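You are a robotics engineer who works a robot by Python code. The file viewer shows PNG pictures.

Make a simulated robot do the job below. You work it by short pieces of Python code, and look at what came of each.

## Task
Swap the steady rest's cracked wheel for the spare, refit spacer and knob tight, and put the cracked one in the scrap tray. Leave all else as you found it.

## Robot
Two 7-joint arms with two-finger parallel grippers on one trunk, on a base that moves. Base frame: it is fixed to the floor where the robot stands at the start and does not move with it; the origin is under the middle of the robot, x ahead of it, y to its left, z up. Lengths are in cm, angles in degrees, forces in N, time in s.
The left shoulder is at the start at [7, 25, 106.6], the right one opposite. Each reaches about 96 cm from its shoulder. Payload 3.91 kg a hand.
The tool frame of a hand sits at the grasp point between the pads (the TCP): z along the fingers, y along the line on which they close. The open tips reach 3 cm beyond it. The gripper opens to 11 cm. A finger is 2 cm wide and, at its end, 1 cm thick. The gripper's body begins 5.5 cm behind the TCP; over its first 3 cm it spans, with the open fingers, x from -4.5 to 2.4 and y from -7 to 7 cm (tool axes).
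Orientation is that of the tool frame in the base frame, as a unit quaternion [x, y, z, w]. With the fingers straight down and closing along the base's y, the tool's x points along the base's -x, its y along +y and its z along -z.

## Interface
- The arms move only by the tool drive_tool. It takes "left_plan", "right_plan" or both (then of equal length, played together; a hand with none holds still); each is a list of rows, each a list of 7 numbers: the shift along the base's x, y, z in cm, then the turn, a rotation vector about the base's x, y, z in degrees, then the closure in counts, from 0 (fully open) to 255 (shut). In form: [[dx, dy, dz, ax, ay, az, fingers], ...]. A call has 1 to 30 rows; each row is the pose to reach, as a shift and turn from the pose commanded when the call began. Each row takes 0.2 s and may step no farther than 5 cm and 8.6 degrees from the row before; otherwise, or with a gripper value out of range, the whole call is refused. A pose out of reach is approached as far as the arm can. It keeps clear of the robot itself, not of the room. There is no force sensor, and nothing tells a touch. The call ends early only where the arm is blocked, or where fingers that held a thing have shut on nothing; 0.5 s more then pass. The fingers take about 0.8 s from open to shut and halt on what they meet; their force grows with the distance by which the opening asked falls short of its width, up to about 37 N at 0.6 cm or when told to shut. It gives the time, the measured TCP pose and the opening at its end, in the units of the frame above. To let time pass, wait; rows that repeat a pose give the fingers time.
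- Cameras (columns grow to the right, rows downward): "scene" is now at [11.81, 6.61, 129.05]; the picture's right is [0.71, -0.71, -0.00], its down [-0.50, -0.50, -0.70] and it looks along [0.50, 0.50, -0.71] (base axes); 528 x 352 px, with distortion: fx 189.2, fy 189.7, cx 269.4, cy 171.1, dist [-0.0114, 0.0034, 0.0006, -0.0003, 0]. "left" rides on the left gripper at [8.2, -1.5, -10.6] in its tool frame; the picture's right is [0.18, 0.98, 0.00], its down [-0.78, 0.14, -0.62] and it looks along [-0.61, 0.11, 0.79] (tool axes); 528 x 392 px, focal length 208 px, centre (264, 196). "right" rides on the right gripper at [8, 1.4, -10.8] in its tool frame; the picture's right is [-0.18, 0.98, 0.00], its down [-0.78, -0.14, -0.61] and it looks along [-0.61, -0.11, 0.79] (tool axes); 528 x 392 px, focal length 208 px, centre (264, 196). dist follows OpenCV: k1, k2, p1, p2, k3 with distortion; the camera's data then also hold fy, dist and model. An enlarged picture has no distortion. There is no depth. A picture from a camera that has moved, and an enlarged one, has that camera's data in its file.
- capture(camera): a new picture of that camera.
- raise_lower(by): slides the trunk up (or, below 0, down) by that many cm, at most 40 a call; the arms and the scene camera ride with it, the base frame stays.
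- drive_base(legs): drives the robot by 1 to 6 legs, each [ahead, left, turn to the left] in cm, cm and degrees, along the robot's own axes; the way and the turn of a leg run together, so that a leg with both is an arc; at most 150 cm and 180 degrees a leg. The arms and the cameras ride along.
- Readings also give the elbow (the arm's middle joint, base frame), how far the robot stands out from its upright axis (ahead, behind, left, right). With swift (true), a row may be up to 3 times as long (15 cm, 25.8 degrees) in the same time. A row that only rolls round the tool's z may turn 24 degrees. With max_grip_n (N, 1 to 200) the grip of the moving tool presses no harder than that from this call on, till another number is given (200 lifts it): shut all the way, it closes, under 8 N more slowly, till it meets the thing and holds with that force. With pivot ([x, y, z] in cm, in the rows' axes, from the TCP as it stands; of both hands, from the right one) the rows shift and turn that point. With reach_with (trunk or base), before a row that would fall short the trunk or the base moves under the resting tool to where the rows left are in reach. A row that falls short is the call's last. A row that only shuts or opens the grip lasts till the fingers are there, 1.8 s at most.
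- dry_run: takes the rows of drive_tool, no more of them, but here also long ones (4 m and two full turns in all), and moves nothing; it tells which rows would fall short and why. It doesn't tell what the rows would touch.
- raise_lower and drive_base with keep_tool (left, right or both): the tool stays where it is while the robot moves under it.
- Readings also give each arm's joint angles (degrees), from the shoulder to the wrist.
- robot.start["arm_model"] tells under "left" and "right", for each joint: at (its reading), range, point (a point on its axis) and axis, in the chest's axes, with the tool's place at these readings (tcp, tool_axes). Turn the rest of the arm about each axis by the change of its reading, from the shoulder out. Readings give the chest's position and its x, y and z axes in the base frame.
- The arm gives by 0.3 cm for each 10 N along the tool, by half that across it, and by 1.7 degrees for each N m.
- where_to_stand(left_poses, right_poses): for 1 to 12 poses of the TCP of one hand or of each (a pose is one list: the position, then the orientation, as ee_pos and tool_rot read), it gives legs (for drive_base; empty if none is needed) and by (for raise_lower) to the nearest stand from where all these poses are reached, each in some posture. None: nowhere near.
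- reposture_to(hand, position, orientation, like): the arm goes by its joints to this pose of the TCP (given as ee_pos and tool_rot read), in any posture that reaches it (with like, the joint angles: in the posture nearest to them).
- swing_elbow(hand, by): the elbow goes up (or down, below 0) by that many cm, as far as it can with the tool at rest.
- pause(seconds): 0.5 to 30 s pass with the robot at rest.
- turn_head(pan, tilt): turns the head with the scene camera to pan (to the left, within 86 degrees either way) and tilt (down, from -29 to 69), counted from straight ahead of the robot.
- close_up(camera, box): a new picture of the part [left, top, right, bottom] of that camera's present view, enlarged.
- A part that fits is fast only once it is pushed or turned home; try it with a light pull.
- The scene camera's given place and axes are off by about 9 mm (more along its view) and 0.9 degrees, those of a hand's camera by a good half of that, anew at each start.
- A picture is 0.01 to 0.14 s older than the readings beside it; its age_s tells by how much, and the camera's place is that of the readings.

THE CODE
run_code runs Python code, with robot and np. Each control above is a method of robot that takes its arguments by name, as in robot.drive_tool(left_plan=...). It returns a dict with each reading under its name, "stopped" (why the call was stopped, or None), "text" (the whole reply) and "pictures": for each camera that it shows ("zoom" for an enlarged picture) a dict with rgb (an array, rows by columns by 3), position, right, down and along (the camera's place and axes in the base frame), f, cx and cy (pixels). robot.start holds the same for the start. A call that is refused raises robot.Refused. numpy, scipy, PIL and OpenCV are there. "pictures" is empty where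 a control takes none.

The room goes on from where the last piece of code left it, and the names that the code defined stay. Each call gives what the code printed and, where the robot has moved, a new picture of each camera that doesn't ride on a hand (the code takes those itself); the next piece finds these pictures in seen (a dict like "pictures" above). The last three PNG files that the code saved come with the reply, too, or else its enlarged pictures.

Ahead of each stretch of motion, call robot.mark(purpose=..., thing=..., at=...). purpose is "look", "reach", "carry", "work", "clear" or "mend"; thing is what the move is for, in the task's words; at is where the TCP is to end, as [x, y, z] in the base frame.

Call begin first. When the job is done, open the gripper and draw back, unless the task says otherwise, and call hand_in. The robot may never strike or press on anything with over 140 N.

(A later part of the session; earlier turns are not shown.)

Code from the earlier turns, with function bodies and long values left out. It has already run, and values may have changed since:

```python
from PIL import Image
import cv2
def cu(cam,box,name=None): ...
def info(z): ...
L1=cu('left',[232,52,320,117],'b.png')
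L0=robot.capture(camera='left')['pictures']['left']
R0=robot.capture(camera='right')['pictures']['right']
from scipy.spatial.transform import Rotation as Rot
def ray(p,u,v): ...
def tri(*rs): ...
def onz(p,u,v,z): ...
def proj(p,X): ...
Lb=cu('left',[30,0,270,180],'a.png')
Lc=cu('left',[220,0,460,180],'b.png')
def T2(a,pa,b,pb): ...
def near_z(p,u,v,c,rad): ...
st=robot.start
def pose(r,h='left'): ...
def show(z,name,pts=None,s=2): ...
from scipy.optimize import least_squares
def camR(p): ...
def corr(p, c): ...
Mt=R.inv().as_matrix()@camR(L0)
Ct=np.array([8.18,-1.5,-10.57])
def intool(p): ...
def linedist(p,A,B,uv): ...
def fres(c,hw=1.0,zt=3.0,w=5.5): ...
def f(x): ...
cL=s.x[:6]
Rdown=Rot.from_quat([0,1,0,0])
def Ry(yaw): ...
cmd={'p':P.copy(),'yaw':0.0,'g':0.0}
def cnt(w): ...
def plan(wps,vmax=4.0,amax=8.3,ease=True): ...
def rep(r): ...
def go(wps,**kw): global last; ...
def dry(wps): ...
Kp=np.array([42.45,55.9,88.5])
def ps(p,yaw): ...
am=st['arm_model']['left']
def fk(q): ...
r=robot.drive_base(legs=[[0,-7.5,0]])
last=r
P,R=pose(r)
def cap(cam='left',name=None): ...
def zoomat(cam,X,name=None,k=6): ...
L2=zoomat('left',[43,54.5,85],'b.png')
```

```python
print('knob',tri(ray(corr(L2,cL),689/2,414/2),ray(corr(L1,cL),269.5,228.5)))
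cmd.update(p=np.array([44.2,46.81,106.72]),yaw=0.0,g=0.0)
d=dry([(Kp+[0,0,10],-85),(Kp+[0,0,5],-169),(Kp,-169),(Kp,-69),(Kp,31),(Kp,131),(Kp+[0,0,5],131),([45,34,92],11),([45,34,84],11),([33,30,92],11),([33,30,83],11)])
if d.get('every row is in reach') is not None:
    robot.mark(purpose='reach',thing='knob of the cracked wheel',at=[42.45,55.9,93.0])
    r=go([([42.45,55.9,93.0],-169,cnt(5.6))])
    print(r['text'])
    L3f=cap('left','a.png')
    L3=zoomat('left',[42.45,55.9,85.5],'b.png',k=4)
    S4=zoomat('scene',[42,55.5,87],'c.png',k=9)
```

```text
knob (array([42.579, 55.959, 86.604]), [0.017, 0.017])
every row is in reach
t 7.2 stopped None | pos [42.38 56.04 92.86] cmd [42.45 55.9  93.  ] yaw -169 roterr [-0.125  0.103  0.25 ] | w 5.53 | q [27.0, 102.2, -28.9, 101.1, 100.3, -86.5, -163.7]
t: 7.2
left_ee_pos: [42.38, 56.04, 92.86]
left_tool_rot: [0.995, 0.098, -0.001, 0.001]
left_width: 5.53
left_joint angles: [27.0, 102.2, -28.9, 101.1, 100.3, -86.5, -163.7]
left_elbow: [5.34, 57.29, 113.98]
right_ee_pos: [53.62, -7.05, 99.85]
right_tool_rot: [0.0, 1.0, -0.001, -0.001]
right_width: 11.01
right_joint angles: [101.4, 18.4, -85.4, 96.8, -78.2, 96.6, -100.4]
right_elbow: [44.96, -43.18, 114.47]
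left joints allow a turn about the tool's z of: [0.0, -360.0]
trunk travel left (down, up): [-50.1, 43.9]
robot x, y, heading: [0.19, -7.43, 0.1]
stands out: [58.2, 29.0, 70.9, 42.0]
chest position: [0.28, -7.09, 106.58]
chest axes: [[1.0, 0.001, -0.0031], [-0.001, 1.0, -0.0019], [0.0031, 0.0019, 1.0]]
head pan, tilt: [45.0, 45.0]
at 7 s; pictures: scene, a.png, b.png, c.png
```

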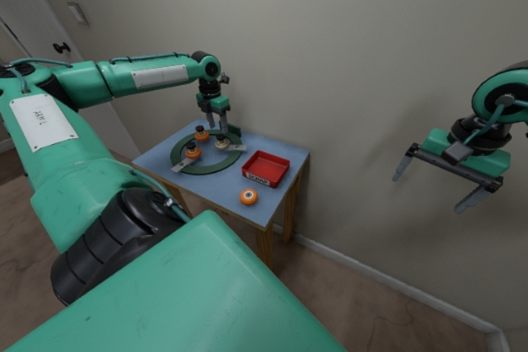

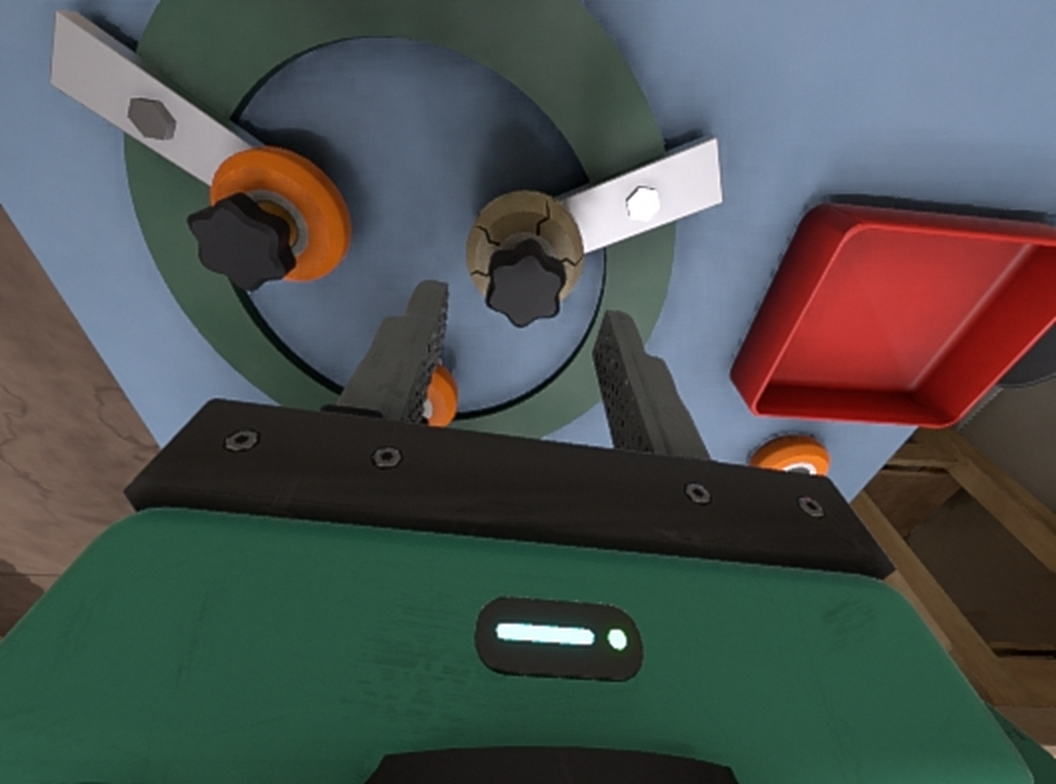

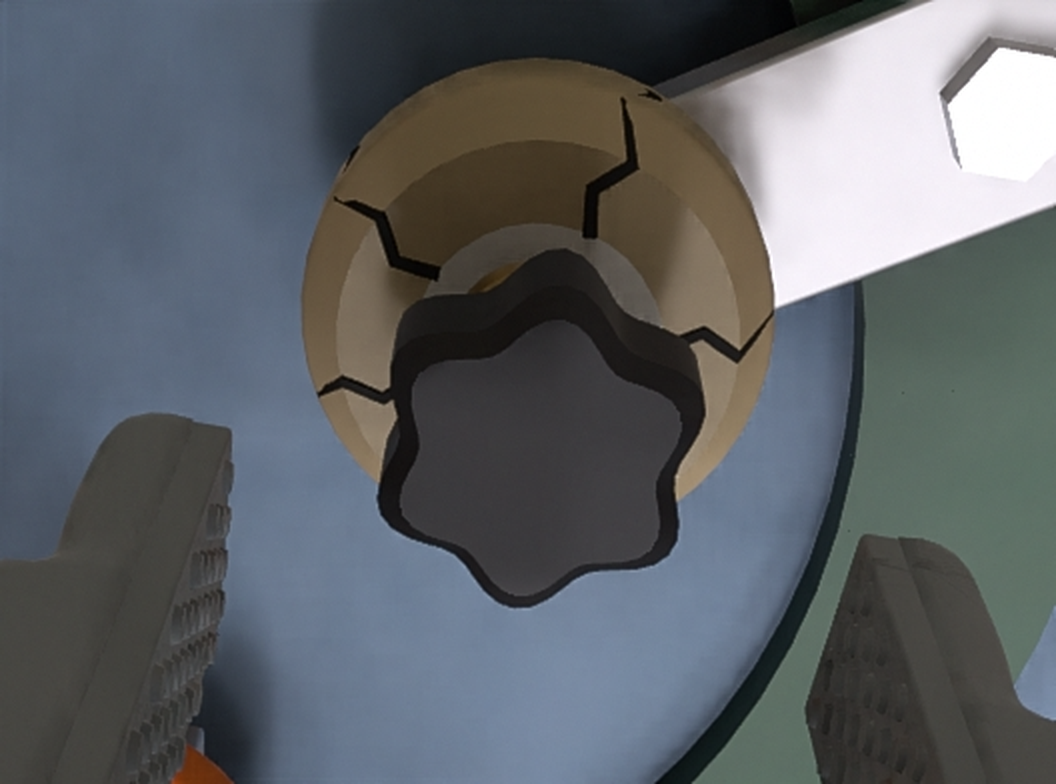

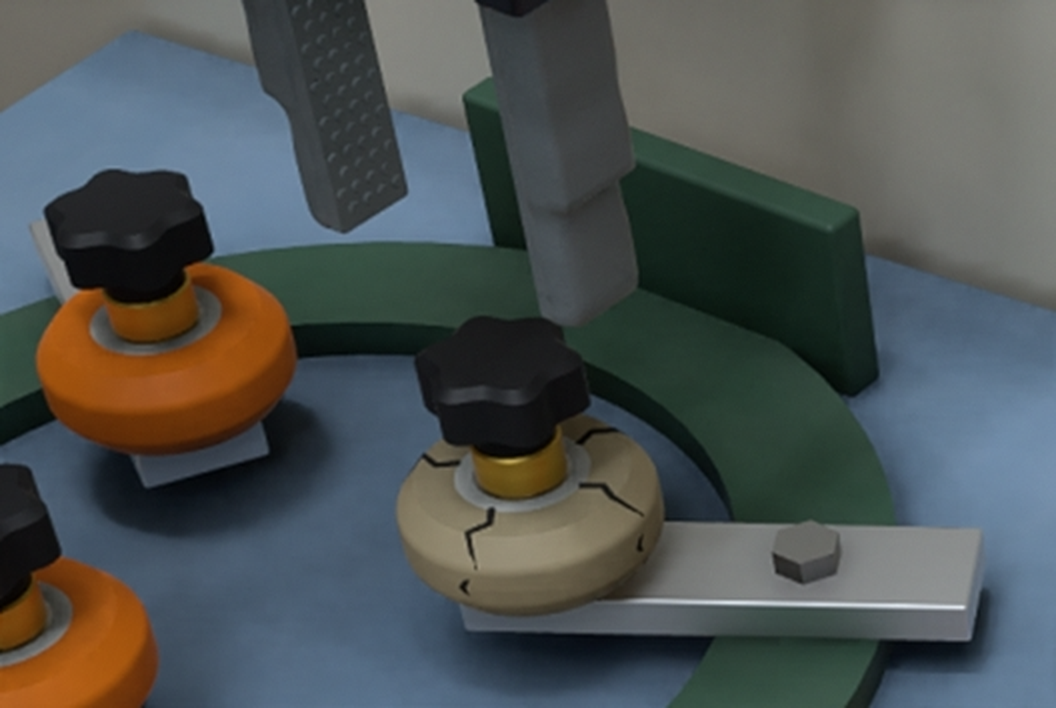

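```python
def blob_center(p,seed,zz,tol=5,c=None):
    im=cv2.GaussianBlur(p['rgb'],(0,0),0.8)
    mask=np.zeros((im.shape[0]+2,im.shape[1]+2),np.uint8)
    cv2.floodFill(im.copy(),mask,(int(seed[0]/2),int(seed[1]/2)),0,(tol,)*3,(tol,)*3,cv2.FLOODFILL_FIXED_RANGE|cv2.FLOODFILL_MASK_ONLY|4|(1<<8))
    cs,_=cv2.findContours(mask[1:-1,1:-1],cv2.RETR_EXTERNAL,cv2.CHAIN_APPROX_NONE);cn=max(cs,key=len)[:,0]+0.5
    q=corr(p,cL);W=np.array([onz(q,u,v,zz)[:2] for u,v in cn]);m=cv2.moments((W-W.mean(0)).astype(np.float32))
    C=W.mean(0)+[m['m10']/m['m00'],m['m01']/m['m00']]
    d=W-C;rr=np.linalg.norm(d,axis=1);th=np.arctan2(d[:,1],d[:,0])
    co=np.linalg.lstsq(np.c_[np.ones_like(th),np.cos(6*th),np.sin(6*th)],rr,rcond=None)[0]
    print('centre',C,'px',proj(q,np.r_[C,zz])*2,'r',co[0],'amp',np.hypot(*co[1:]),'lobe',np.degrees(np.arctan2(co[2],co[1]))/6)
    return proj(q,np.r_[C,zz])*2
k0=blob_center(L1,(539,457),86.7,12);k1=blob_center(L2,(689,414),86.7,9);k2=blob_center(L3,(540,464),86.7,12)
L3b=zoomat('left',[46.5,51,82],'a.png',k=4); L3c=zoomat('left',[41,69,85],'b.png',k=3)
OBS=[]
def add(stop,p,d,cam='left'):
    for k,v in d.items(): OBS.append((stop,cam,p,k,np.array(v,float)/2))
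add(0,L1,dict(knob=k0,bolt=(120,653),A1=(462,230),A2=(477,179),B1=(368,462),B2=(327,444),C1=(468,609),D2=(692,517),E1=(677,318),E2=(720,327)))
add(0,Lc,dict(knob2=(641,368),bolt2=(710,435)));add(0,Lb,dict(ae1=(875,544),ae2=(827,481)))
add(1,L2,dict(knob=k1,bolt=(167,578),A1=(585,188),A2=(603,139),B1=(461,404),B2=(425,388),C1=(540,546),E1=(779,268),E2=(820,277)))
add(2,L3,dict(knob=k2,B1=(704,333),B2=(738,355),C1=(592,192),D2=(380,215),E1=(385,396),E2=(343,382)))
add(2,L3f,dict(bolt=(643,204),ae1=(717,140),ae2=(722,203),knob2=(232,243),bolt2=(148,118)))
def BA(verbose=True):
    global cL,PTS,DS
    names=sorted({o[3] for o in OBS});stops=sorted({o[0] for o in OBS})
    X0=np.array([tri(*[ray(corr(o[2],cL),*o[4]) for o in OBS if o[3]==n])[0] for n in names])
    def un(x): return x[:6],x[6:8],x[8:8+6*len(stops)].reshape(-1,6),x[8+6*len(stops):].reshape(-1,3)
    def F(x):
        c,fg,D,X=un(x);r=[fres(c,*fg)/2,c[:3]/0.5,c[3:]/np.radians(0.4),[(fg[0]-1)/0.05,(fg[1]-3)/0.05],(D[:,:3]/0.06).ravel(),(D[:,3:]/np.radians(0.1)).ravel()]
        cache={}
        for s,cam,p,n,uv in OBS:
            if id(p) not in cache: cache[id(p)]=corr(p,c+D[stops.index(s)])
            r.append((proj(cache[id(p)],X[names.index(n)])-uv)/0.8)
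        return np.concatenate(r)
    s=least_squares(F,np.r_[cL,1,3,np.zeros(6*len(stops)),X0.ravel()],loss='soft_l1',x_scale='jac')
    c,fg,D,X=un(s.x);cL=c;PTS=dict(zip(names,X));DS=dict(zip(stops,D))
    print('cost',s.cost,'n',len(s.fun),'c',c[:3],np.degrees(c[3:]),fg,'tool',Ct+Mt@c[:3])
    if verbose:
        for n in names: print(n,PTS[n])
        for k in stops: print(k,DS[k][:3],np.degrees(DS[k][3:]))
BA()
P,R=pose(last);print(R.inv().apply(L3['position']-P),Rot.from_matrix(R.inv().as_matrix()@camR(L3)@Mt.T).as_rotvec(degrees=True))
```

```text
centre [42.583 55.948] px [538.083 460.716] r 1.4042705800154982 amp 0.14233835538686465 lobe 12.666080952251923
centre [42.546 55.837] px [682.658 409.528] r 1.4765139491896715 amp 0.16550030773762656 lobe 12.804384112675956
centre [42.159 55.648] px [539.31  468.696] r 1.4185198887407409 amp 0.13747299967485402 lobe 11.35528301782911
cost 40.963015576832234 n 108 c [0.059 0.799 0.584] [-0.102  0.317  0.145] [0.963 3.   ] tool [  7.218  -1.265 -10.601]
A1 [40.822 54.677 84.364]
A2 [40.321 54.753 84.199]
B1 [43.4   54.054 84.172]
B2 [43.301 53.553 84.155]
C1 [44.697 55.539 84.65 ]
D2 [43.288 58.032 84.171]
E1 [41.257 57.328 84.137]
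E2 [41.254 57.844 84.164]
ae1 [50.098 49.566 81.909]
ae2 [48.029 47.643 81.938]
bolt [46.617 51.301 82.272]
bolt2 [41.77  72.866 82.04 ]
knob [42.426 55.757 87.25 ]
knob2 [39.811 67.34  86.456]
0 [-0.102 -0.021 -0.011] [ 0.016 -0.052  0.005]
1 [ 0.049  0.001 -0.   ] [ 0.005  0.04  -0.005]
2 [-0.009 -0.017 -0.017] [ 0.004  0.003 -0.   ]
[  8.299  -1.272 -10.58 ] [ 0.013  0.01  -0.006]
at 7 s; pictures: a.png, b.png
```

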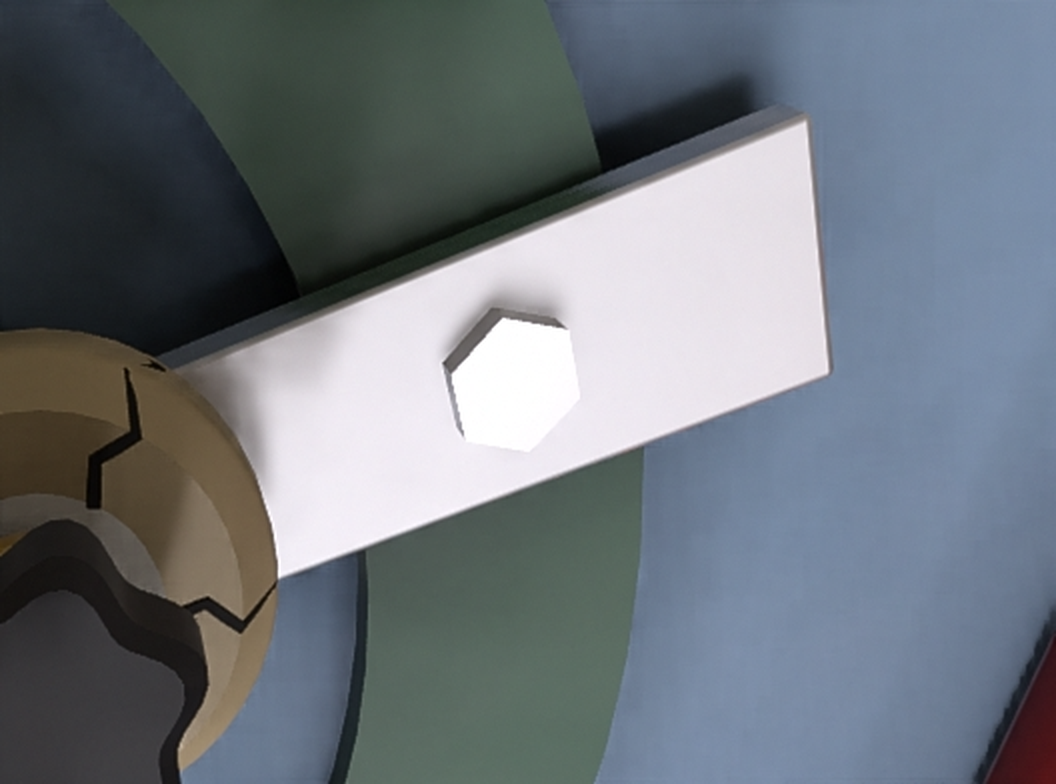

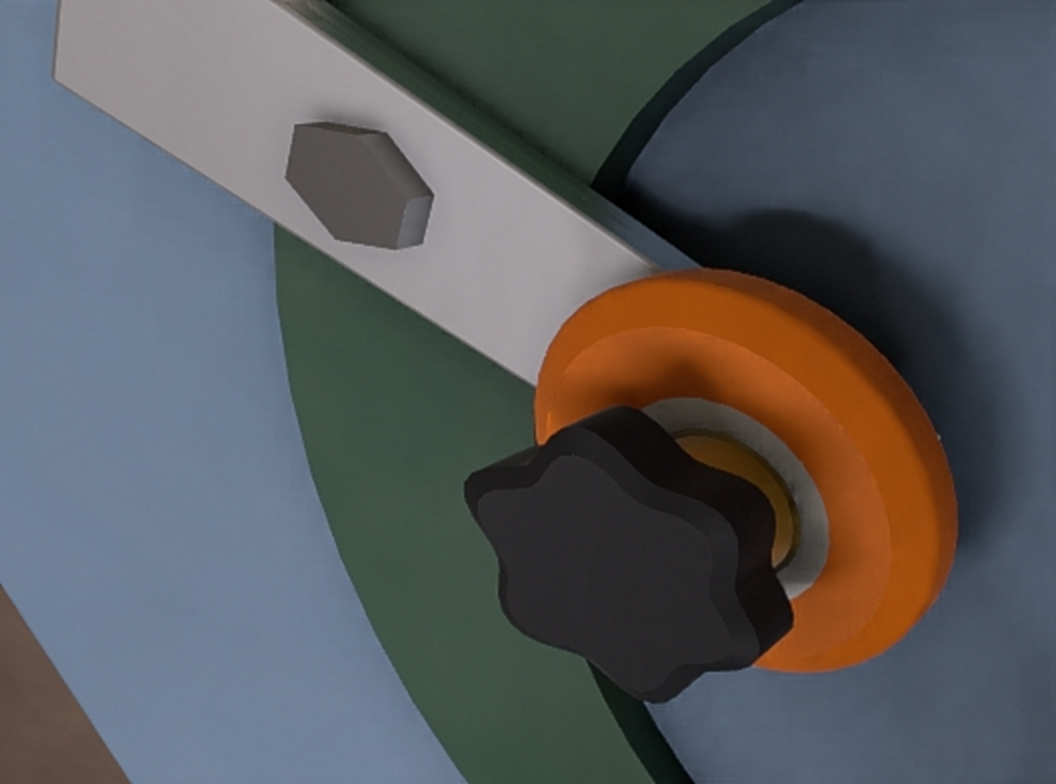

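```python
OBS=[]
add(0,L1,dict(knob=(539,459.5),bolt=(120,653),A1=(462,230),A2=(477,179),B1=(368,462),B2=(327,444),C2=(468,609),D2=(692,517),E1=(677,318),E2=(720,327)))
add(0,Lc,dict(bolt2=(710,435)));add(0,Lb,dict(ae1=(875,544),ae2=(827,481)))
add(1,L2,dict(knob=(688,416),bolt=(167,578),A1=(585,188),A2=(603,139),B1=(461,404),B2=(425,388),C2=(540,546),E1=(779,268),E2=(820,277)))
add(2,L3,dict(knob=(540,464.5),B1=(704,333),B2=(738,355),C2=(632,164),D2=(380,215),E1=(385,396),E2=(343,382)))
add(2,L3b,dict(bolt=(515,384),ae1=(808,118),ae2=(831,373)));add(2,L3c,dict(bolt2=(346,188)))
BA()
def circ(p,pts,zz,stop=None):
    q=corr(p,cL+(DS[stop] if stop is not None else 0));W=np.array([onz(q,u/2,v/2,zz)[:2] for u,v in pts])
    A=np.c_[2*W,np.ones(len(W))];s=np.linalg.lstsq(A,(W**2).sum(1),rcond=None)[0];rad=np.sqrt(s[2]+s[:2]@s[:2])
    return s[:2],rad,np.std(np.linalg.norm(W-s[:2],axis=1))
print(circ(L3,[(545,141),(337,340),(740,310),(400,193),(690,205)],PTS['B2'][2],2))
print(circ(L3,[(558,320),(523,597),(678,412),(402,515),(416,378),(655,548)],PTS['knob'][2],2))
```

```text
cost 7.631418748658629 n 104 c [0.04  0.823 0.583] [-0.007  0.385  0.144] [0.961 3.   ] tool [  7.196  -1.28  -10.617]
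A1 [40.805 54.685 84.231]
A2 [40.301 54.76  84.065]
B1 [43.379 54.053 84.095]
B2 [43.281 53.55  84.079]
C2 [44.814 55.595 84.058]
D2 [43.266 58.049 84.111]
E1 [41.23  57.335 84.065]
E2 [41.227 57.855 84.091]
ae1 [50.181 49.522 81.652]
ae2 [48.065 47.604 81.752]
bolt [46.593 51.295 82.207]
bolt2 [41.719 72.852 82.169]
knob [42.436 55.789 87.213]
0 [-0.096 -0.001 -0.018] [ 0.031 -0.082  0.003]
1 [ 0.017 -0.015  0.019] [-0.003  0.029 -0.002]
2 [-0.037 -0.008 -0.021] [0.009 0.009 0.002]
(array([42.427, 55.773]), np.float64(2.4141970816970266), np.float64(0.006727747427016137))
(array([42.415, 55.789]), np.float64(1.5604315914869236), np.float64(0.008256624870312163))
at 7 s; pictures: none, as the robot has not moved
```

```python
AX=np.array([42.42,55.77])
def at(z,xy=None): 
    xy=AX if xy is None else xy
    return [float(xy[0]),float(xy[1]),float(z)]
def tcp_from_cam(p):
    Rm=camR(p)@Mt.T; return p['position']-Rm@Ct
robot.mark(purpose='reach',thing='knob of the cracked wheel',at=at(88.8))
r=go([(at(88.8),-168,cnt(5.0),4),(None,None,255)])
L4=zoomat('left',at(85.5),'a.png',k=4);print(tcp_from_cam(L4))
SBOX=[200,122,244,151.3]
S5=cu('scene',SBOX,'b.png')
```

```text
t 9.0 stopped None | pos [42.4  55.9  88.87] cmd [42.42 55.77 88.8 ] yaw -168 roterr [0.102 0.126 0.06 ] | w 3.36 | q [25.9, 101.7, -33.5, 101.9, 98.8, -80.8, -162.6]
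[42.544 55.743 88.803]
at 9 s; pictures: scene, a.png, b.png
```

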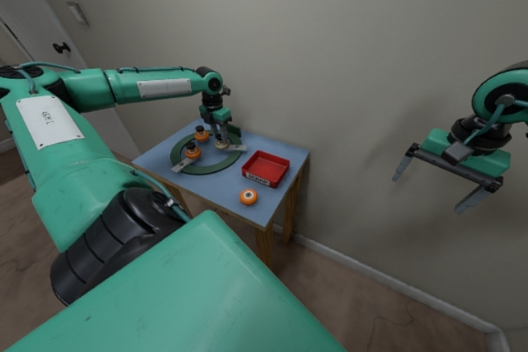

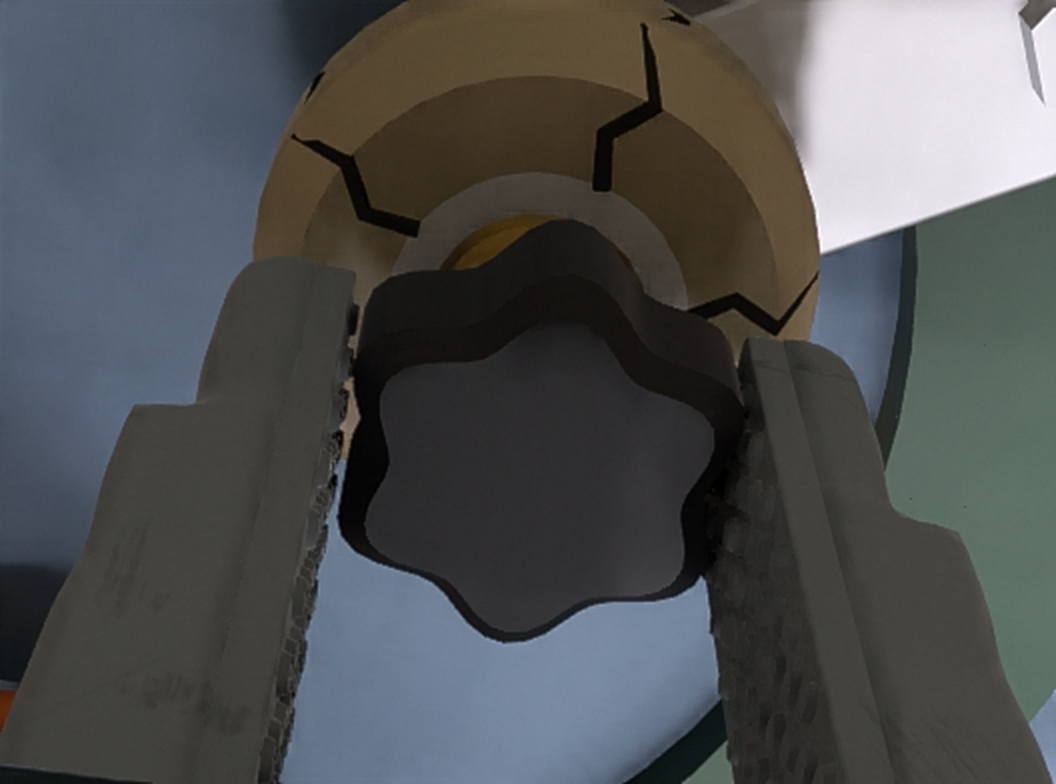

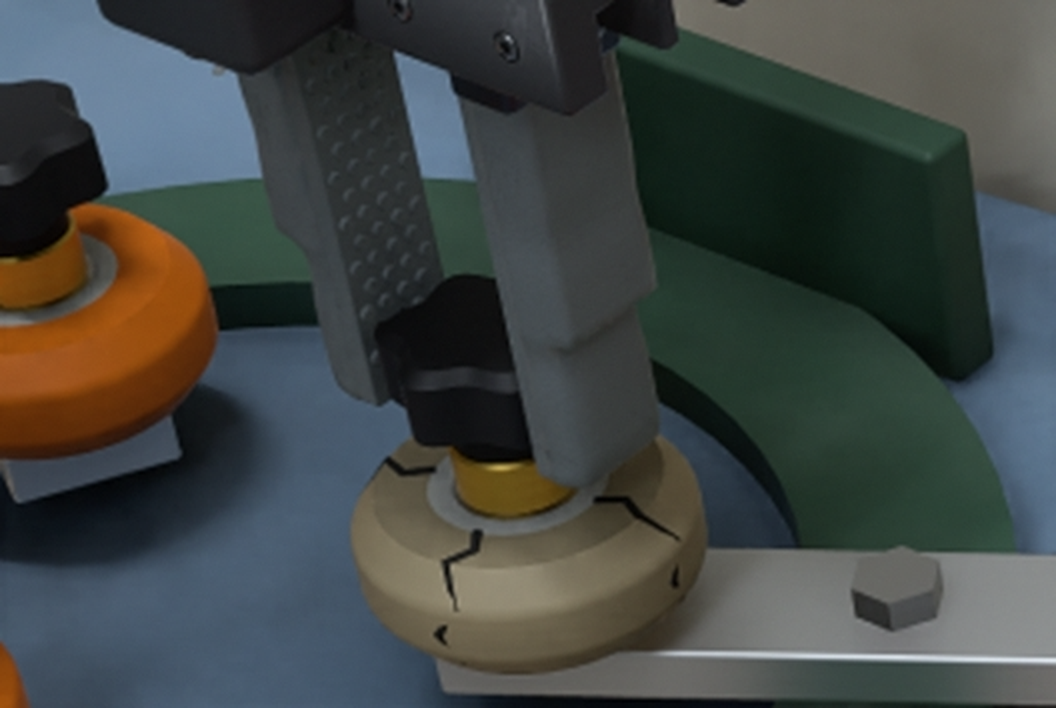

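```python
def toolpt(p,u,v,zt):
    return onz(corr(intool(p),cL),u/2,v/2,zt)
def toolcirc(p,pts,zt):
    W=np.array([toolpt(p,u,v,zt)[:2] for u,v in pts])
    A=np.c_[2*W,np.ones(len(W))];s=np.linalg.lstsq(A,(W**2).sum(1),rcond=None)[0];rad=np.sqrt(s[2]+s[:2]@s[:2])
    return s[:2],round(float(rad),4),round(float(np.std(np.linalg.norm(W-s[:2],axis=1))),4)
print(toolcirc(L4,[(563,321),(711,428),(678,580),(508,633),(367,537),(385,385)],1.6))
print(toolcirc(L4,[(540,76),(302,252),(778,290),(390,127),(700,132)],4.72))
robot.mark(purpose='work',thing='knob (unscrew)',at=at(88.85))
r=go([(at(88.84),-108,255)])
L5=zoomat('left',at(85.5),'a.png',k=4);print(tcp_from_cam(L5))
S6=cu('scene',SBOX,'b.png')
```

```text
(array([-0.103,  0.028]), 1.5634, 0.0079)
(array([-0.039,  0.039]), 2.3914, 0.0144)
t 10.9 stopped None | pos [42.32 55.82 88.89] cmd [42.42 55.77 88.84] yaw -108 roterr [-0.093 -0.067  0.021] | w 3.36 | q [24.2, 102.4, -32.5, 102.1, 99.5, -79.9, -102.6]
[42.325 55.702 88.791]
at 11 s; pictures: scene, a.png, b.png
```

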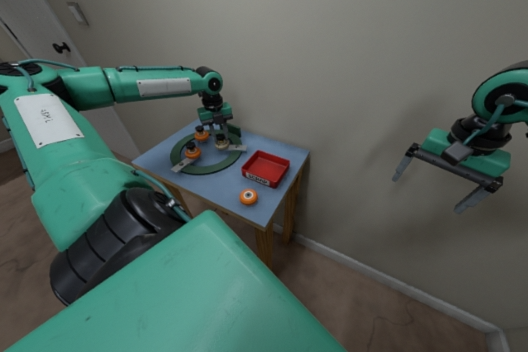

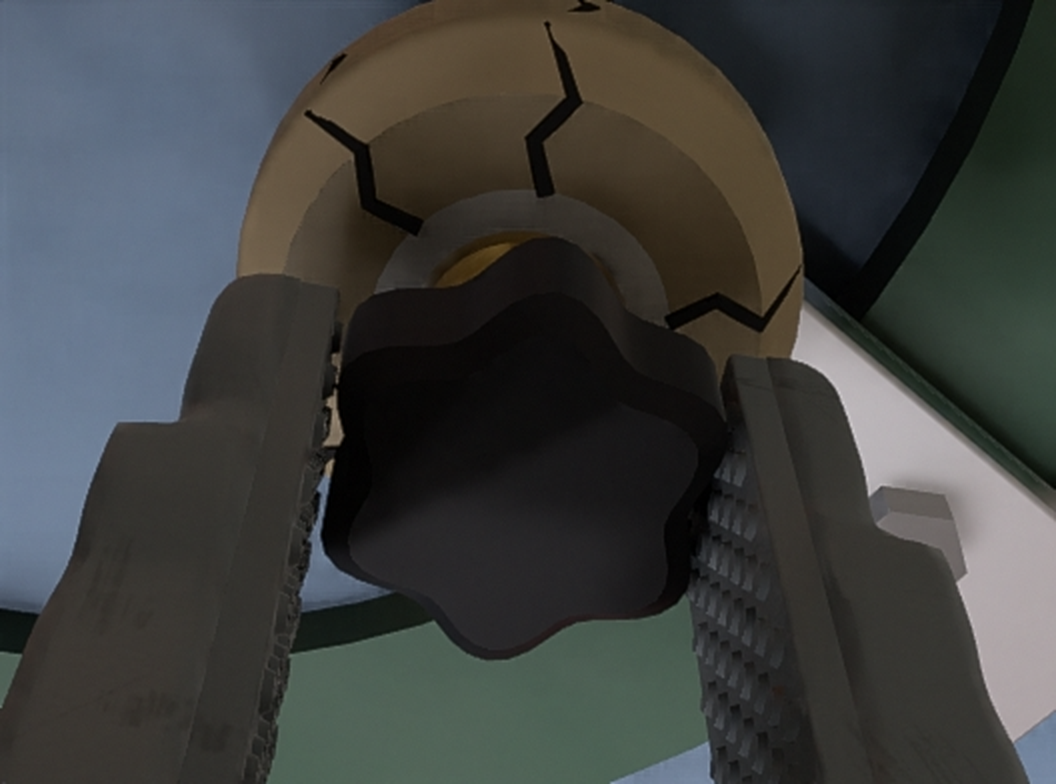

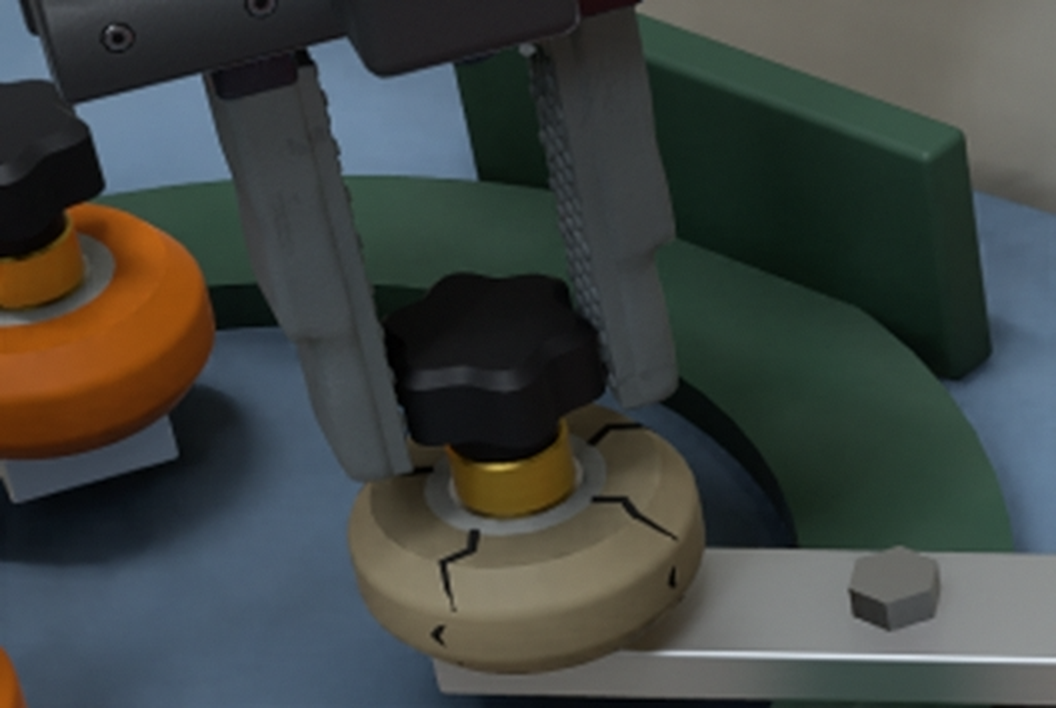

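```python
u,v=proj(corr(intool(L0),cL),[0,0,3.8]); LBOX=[float(u-66),float(v-49),float(u+66),float(v+49)]
r=go([(at(89.0),-100,255),(None,132,255)])
L6=cu('left',LBOX,'a.png');print(tcp_from_cam(L6))
S7=cu('scene',SBOX,'b.png')
```

```text
t 13.9 stopped None | pos [42.35 55.87 88.87] cmd [42.42 55.77 89.  ] yaw 132 roterr [0.151 0.058 0.203] | w 3.36 | q [8.5, 110.6, -25.4, 102.1, 107.2, -70.4, 135.4]
[42.346 55.909 88.807]
at 14 s; pictures: scene, a.png, b.png
```

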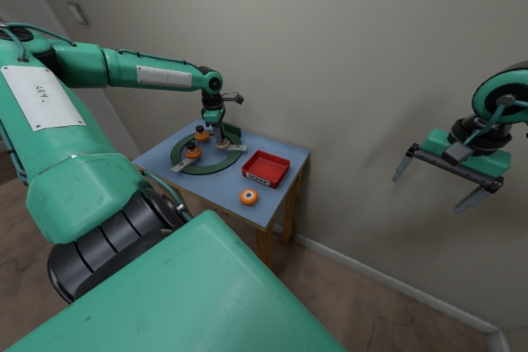

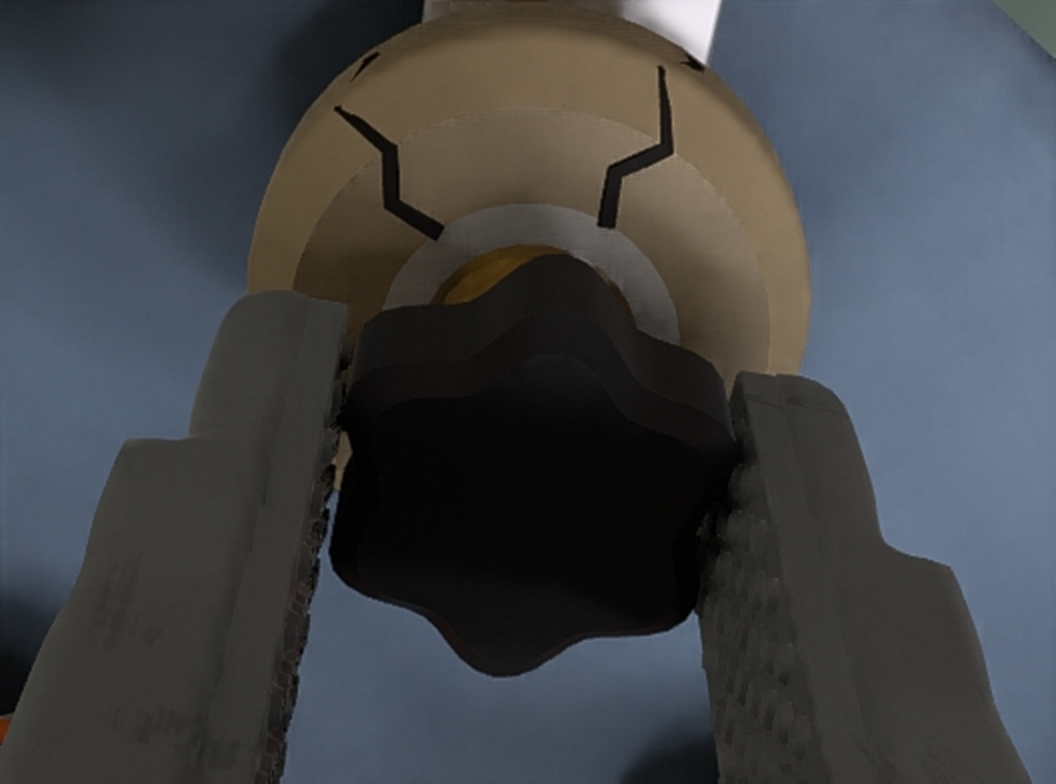

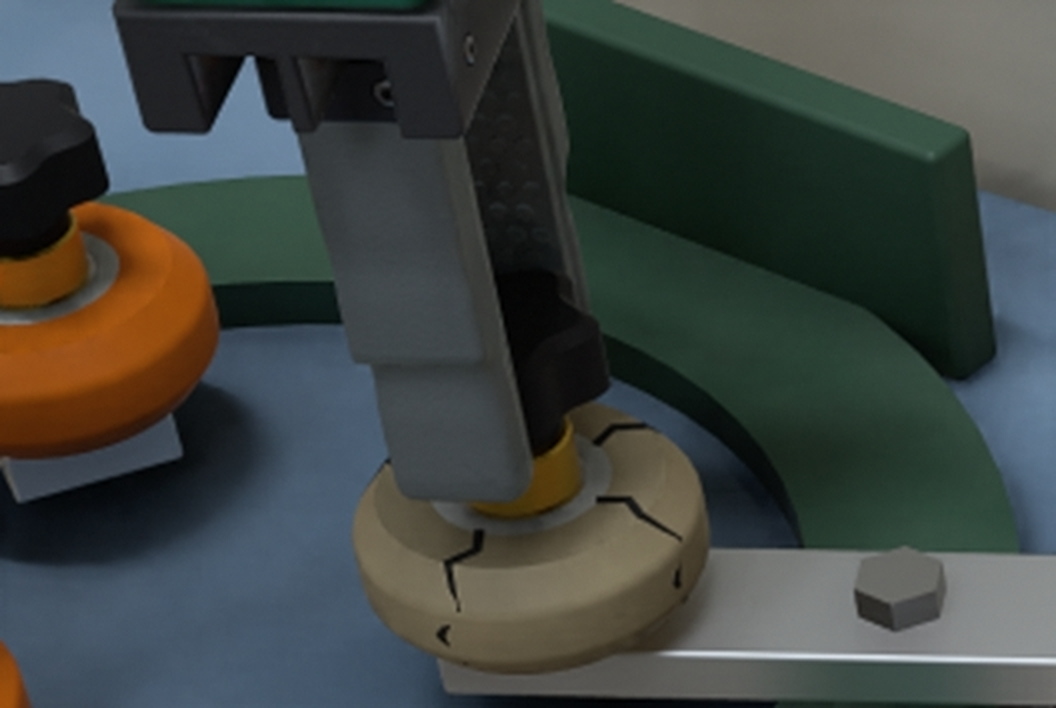

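```python
def stroke(z0,z1):
    r=go([(at(z0),None,cnt(5.0),2),(None,-168,None),(None,None,255)])
    if r['stopped']: return
    a=cu('scene',SBOX); la=cu('left',LBOX); print(tcp_from_cam(la))
    r=go([(at(z1),-160,255),(None,132,255)])
    b=cu('scene',SBOX); lb=cu('left',LBOX); print(tcp_from_cam(lb))
    Image.fromarray(np.vstack([np.hstack([a['rgb'],b['rgb']]),np.hstack([la['rgb'],lb['rgb']])])).save('a.png')
    Image.fromarray(b['rgb']).resize((1056,708),Image.LANCZOS).save('b.png')
    Image.fromarray(lb['rgb']).resize((1056,784),Image.LANCZOS).save('c.png')
    return a,b,la,lb
robot.mark(purpose='work',thing='knob (unscrew)',at=at(89.25))
s2=stroke(88.95,89.25)
```

```text
t 18.5 stopped None | pos [42.28 55.87 89.05] cmd [42.42 55.77 88.95] yaw -168 roterr [-0.114 -0.012 -0.066] | w 3.36 | q [26.6, 101.6, -33.9, 102.1, 98.7, -81.1, -162.5]
[42.417 55.719 88.978]
t 21.7 stopped None | pos [42.25 55.91 89.09] cmd [42.42 55.77 89.25] yaw 132 roterr [0.093 0.209 0.203] | w 3.36 | q [7.6, 111.0, -24.8, 101.8, 107.9, -70.4, 134.9]
[42.431 55.913 89.044]
at 22 s; pictures: scene, a.png, b.png, c.png
```

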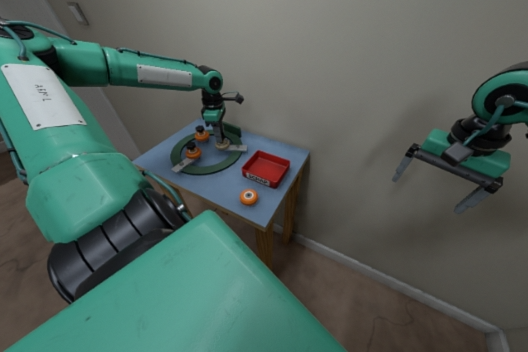

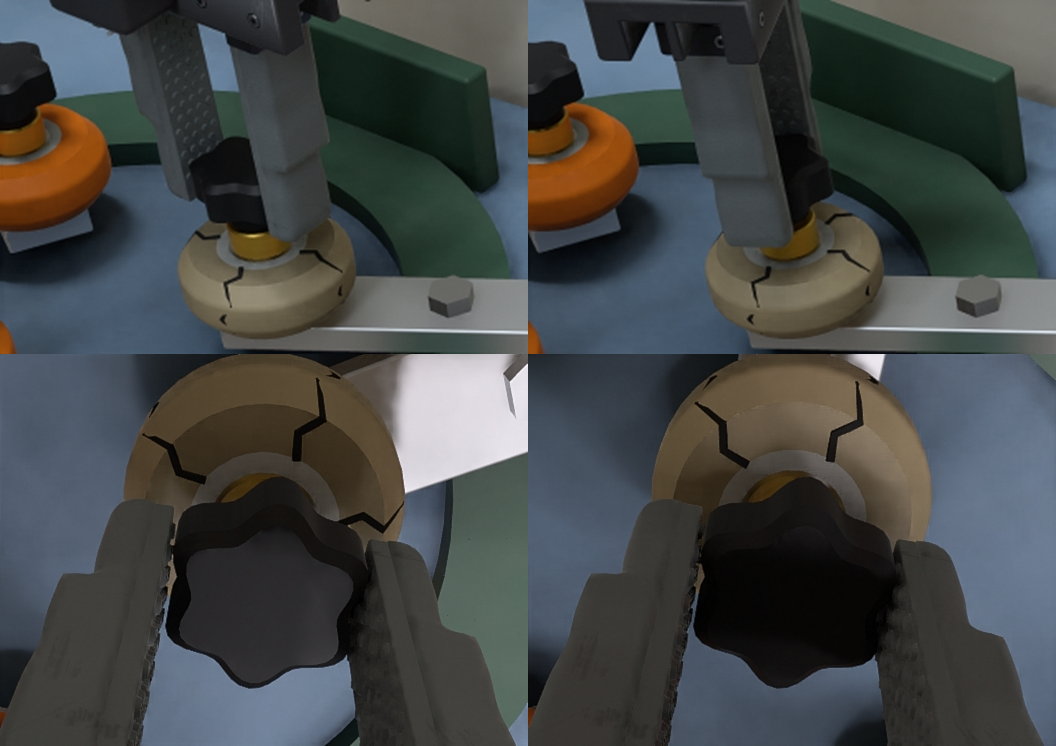

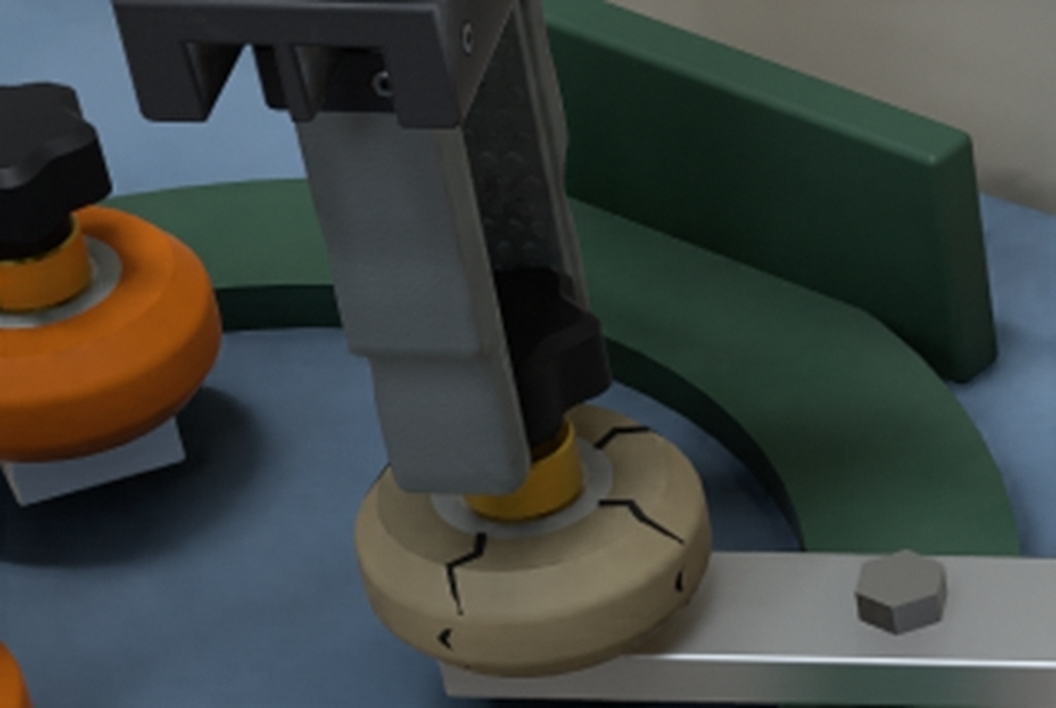

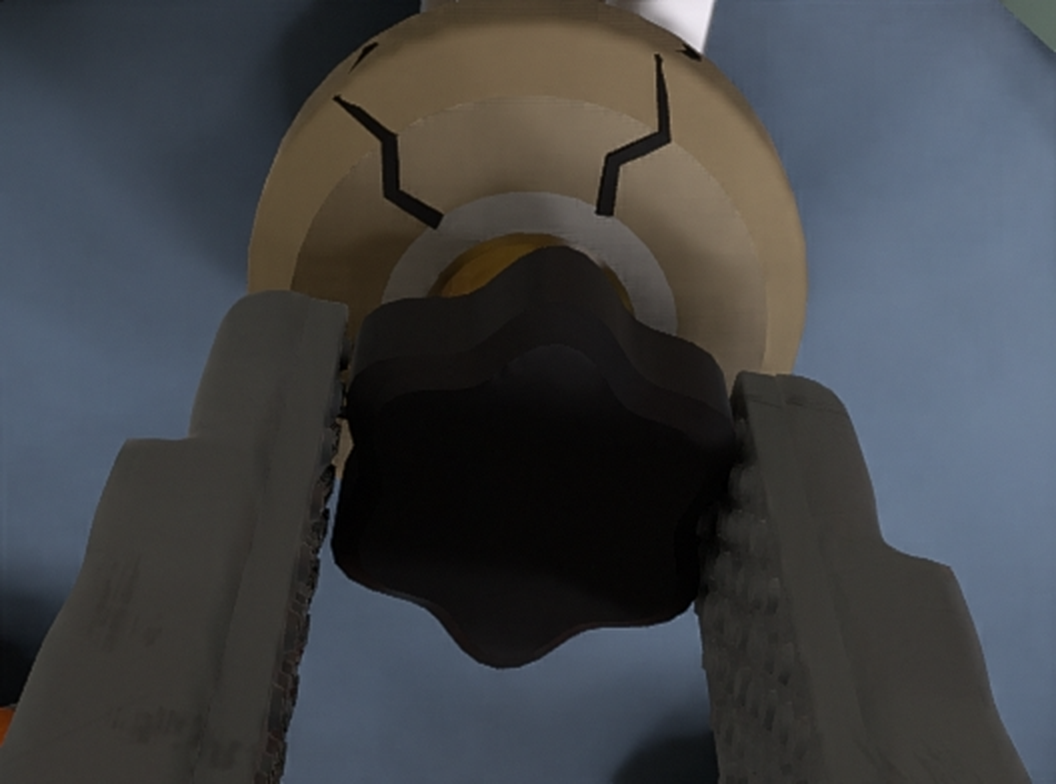

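```python
def shift(a,b,box,m=30):
    A=cv2.resize(a['rgb'],None,fx=4,fy=4,interpolation=cv2.INTER_CUBIC);B=cv2.resize(b['rgb'],None,fx=4,fy=4,interpolation=cv2.INTER_CUBIC)
    x0,y0,x1,y1=[int(2*t) for t in box];m*=2
    X0,Y0=max(0,x0-m),max(0,y0-m)
    res=cv2.matchTemplate(B[Y0:y1+m,X0:x1+m],A[y0:y1,x0:x1],cv2.TM_CCOEFF_NORMED);_,mx,_,loc=cv2.minMaxLoc(res)
    return np.array([loc[0]+X0-x0,loc[1]+Y0-y0])/2,round(mx,2)
def rise(a,b):
    k=shift(a,b,(570,345,618,408));w=shift(a,b,(410,545,700,665));print('knob',k,'wheel',w,'rise cm',-(k[0]-w[0])[1]/49)
rise(S7,s2[1])
robot.mark(purpose='work',thing='knob (unscrew)',at=at(89.35))
s3=stroke(89.0,89.35); rise(S7,s3[1])
```

```text
knob (array([-1. , -0.5]), 0.96) wheel (array([2., 3.]), 0.99) rise cm 0.07142857142857142
t 25.8 stopped None | pos [42.17 55.84 88.98] cmd [42.42 55.77 89.  ] yaw -168 roterr [0.342 0.036 0.06 ] | w 3.36 | q [26.5, 101.5, -33.6, 102.2, 98.4, -81.5, -162.4]
[42.39  55.779 88.951]
t 29.1 stopped None | pos [42.28 55.93 89.11] cmd [42.42 55.77 89.35] yaw 132 roterr [ 0.209 -0.093  0.354] | w 3.36 | q [7.9, 111.5, -25.3, 102.2, 108.1, -69.8, 135.0]
[42.406 55.851 89.081]
knob (array([-6.5, -9.5]), 0.91) wheel (array([-1.5, -1. ]), 0.99) rise cm 0.17346938775510204
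at 29 s; pictures: scene, a.png, b.png, c.png
```

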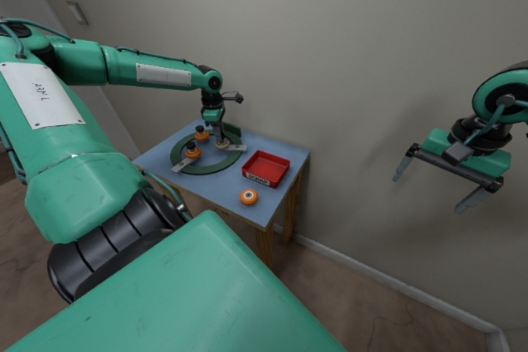

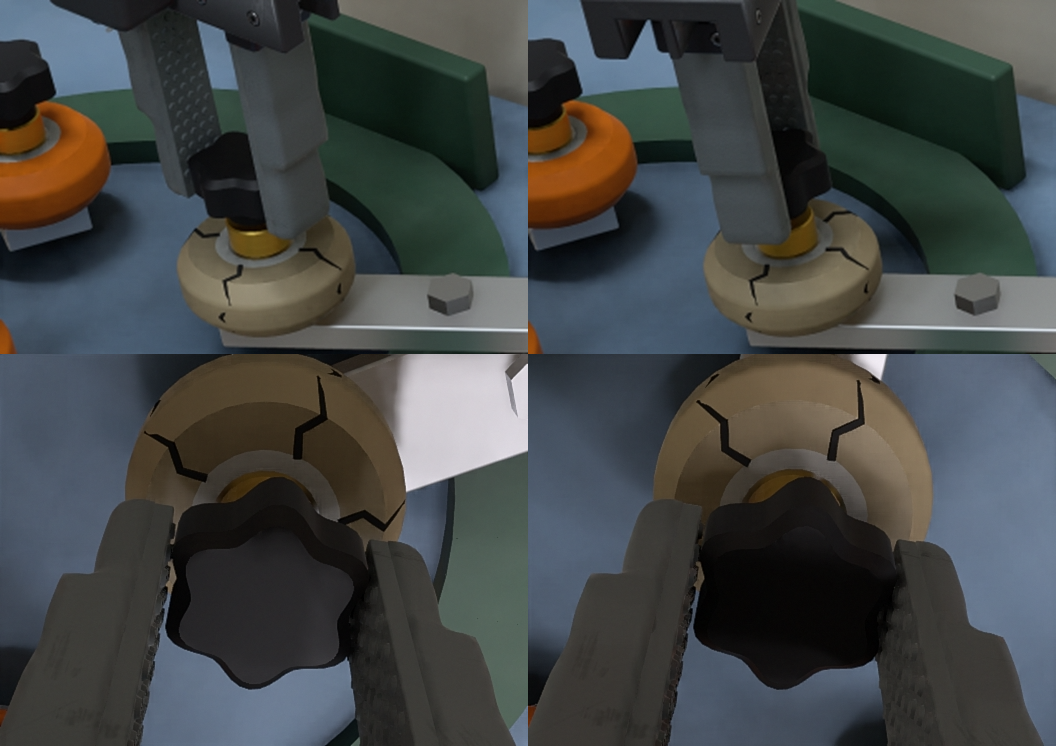

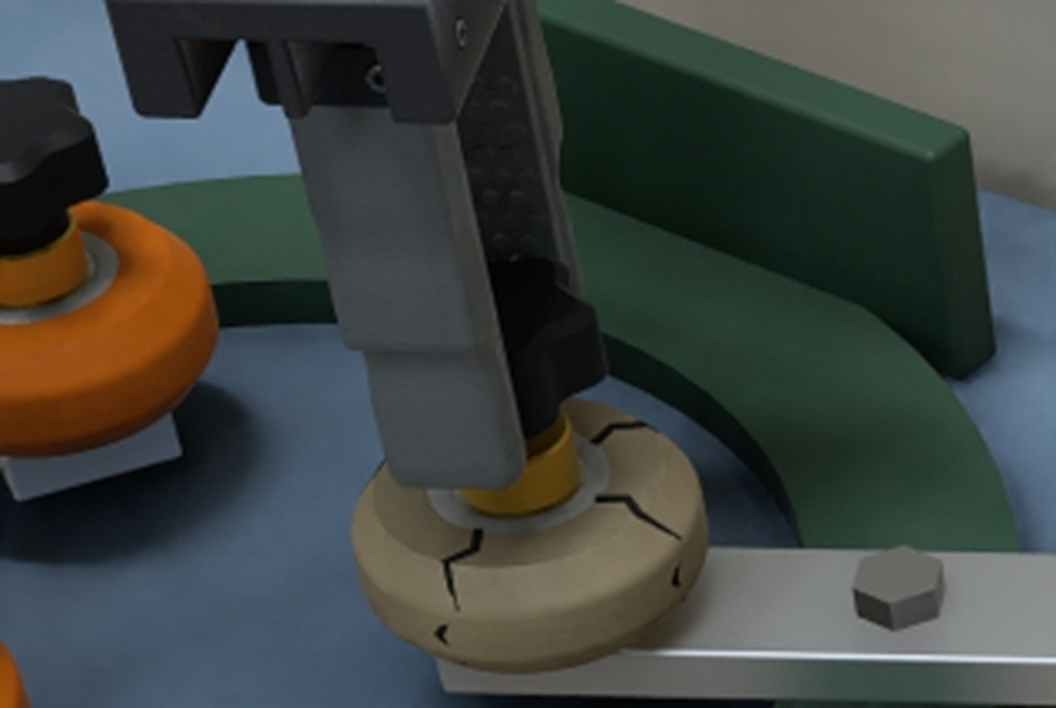

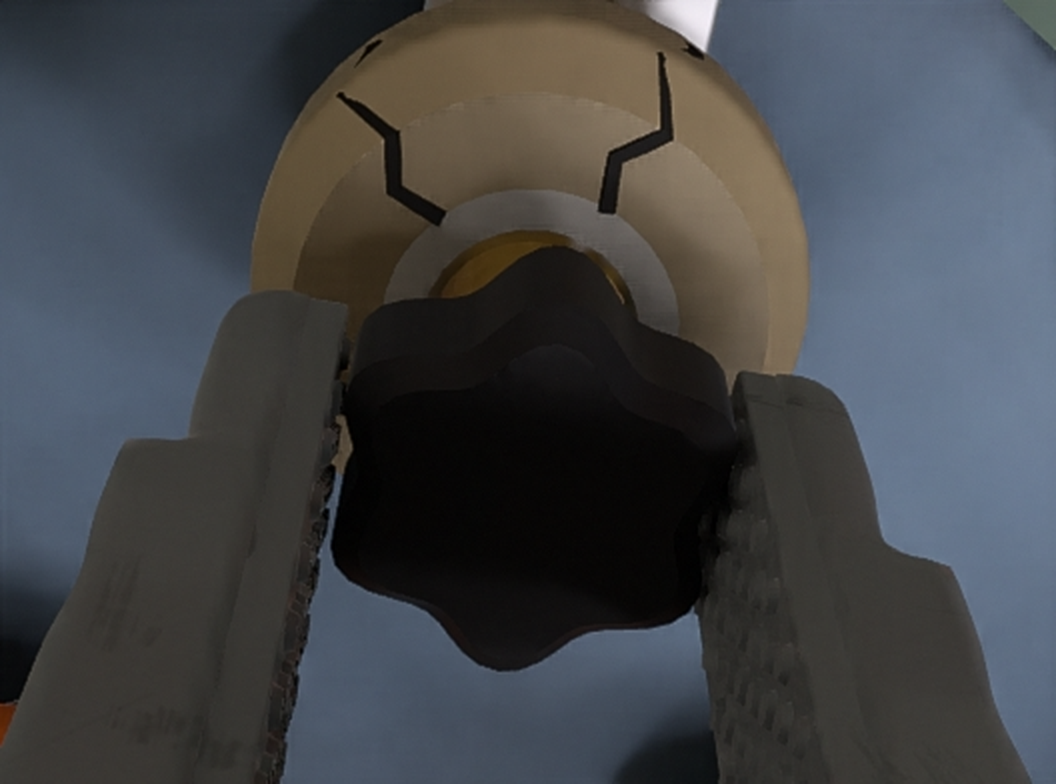

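```python
robot.mark(purpose='work',thing='knob (unscrew)',at=at(89.45))
s4=stroke(89.1,89.45); rise(s3[1],s4[1])
```

```text
t 33.5 stopped None | pos [42.34 56.   89.13] cmd [42.42 55.77 89.1 ] yaw -168 roterr [ 0.102  0.126 -0.066] | w 3.36 | q [26.1, 101.5, -33.3, 102.0, 98.7, -81.5, -162.5]
[42.348 55.741 88.996]
t 36.8 stopped None | pos [42.34 55.76 89.19] cmd [42.42 55.77 89.45] yaw 132 roterr [0.151 0.058 0.249] | w 3.36 | q [8.0, 111.2, -25.2, 102.2, 107.8, -70.2, 135.1]
[42.487 55.773 89.088]
knob (array([-6., -1.]), 0.98) wheel (array([0. , 1.5]), 0.99) rise cm 0.05102040816326531
at 37 s; pictures: scene, a.png, b.png, c.png
```

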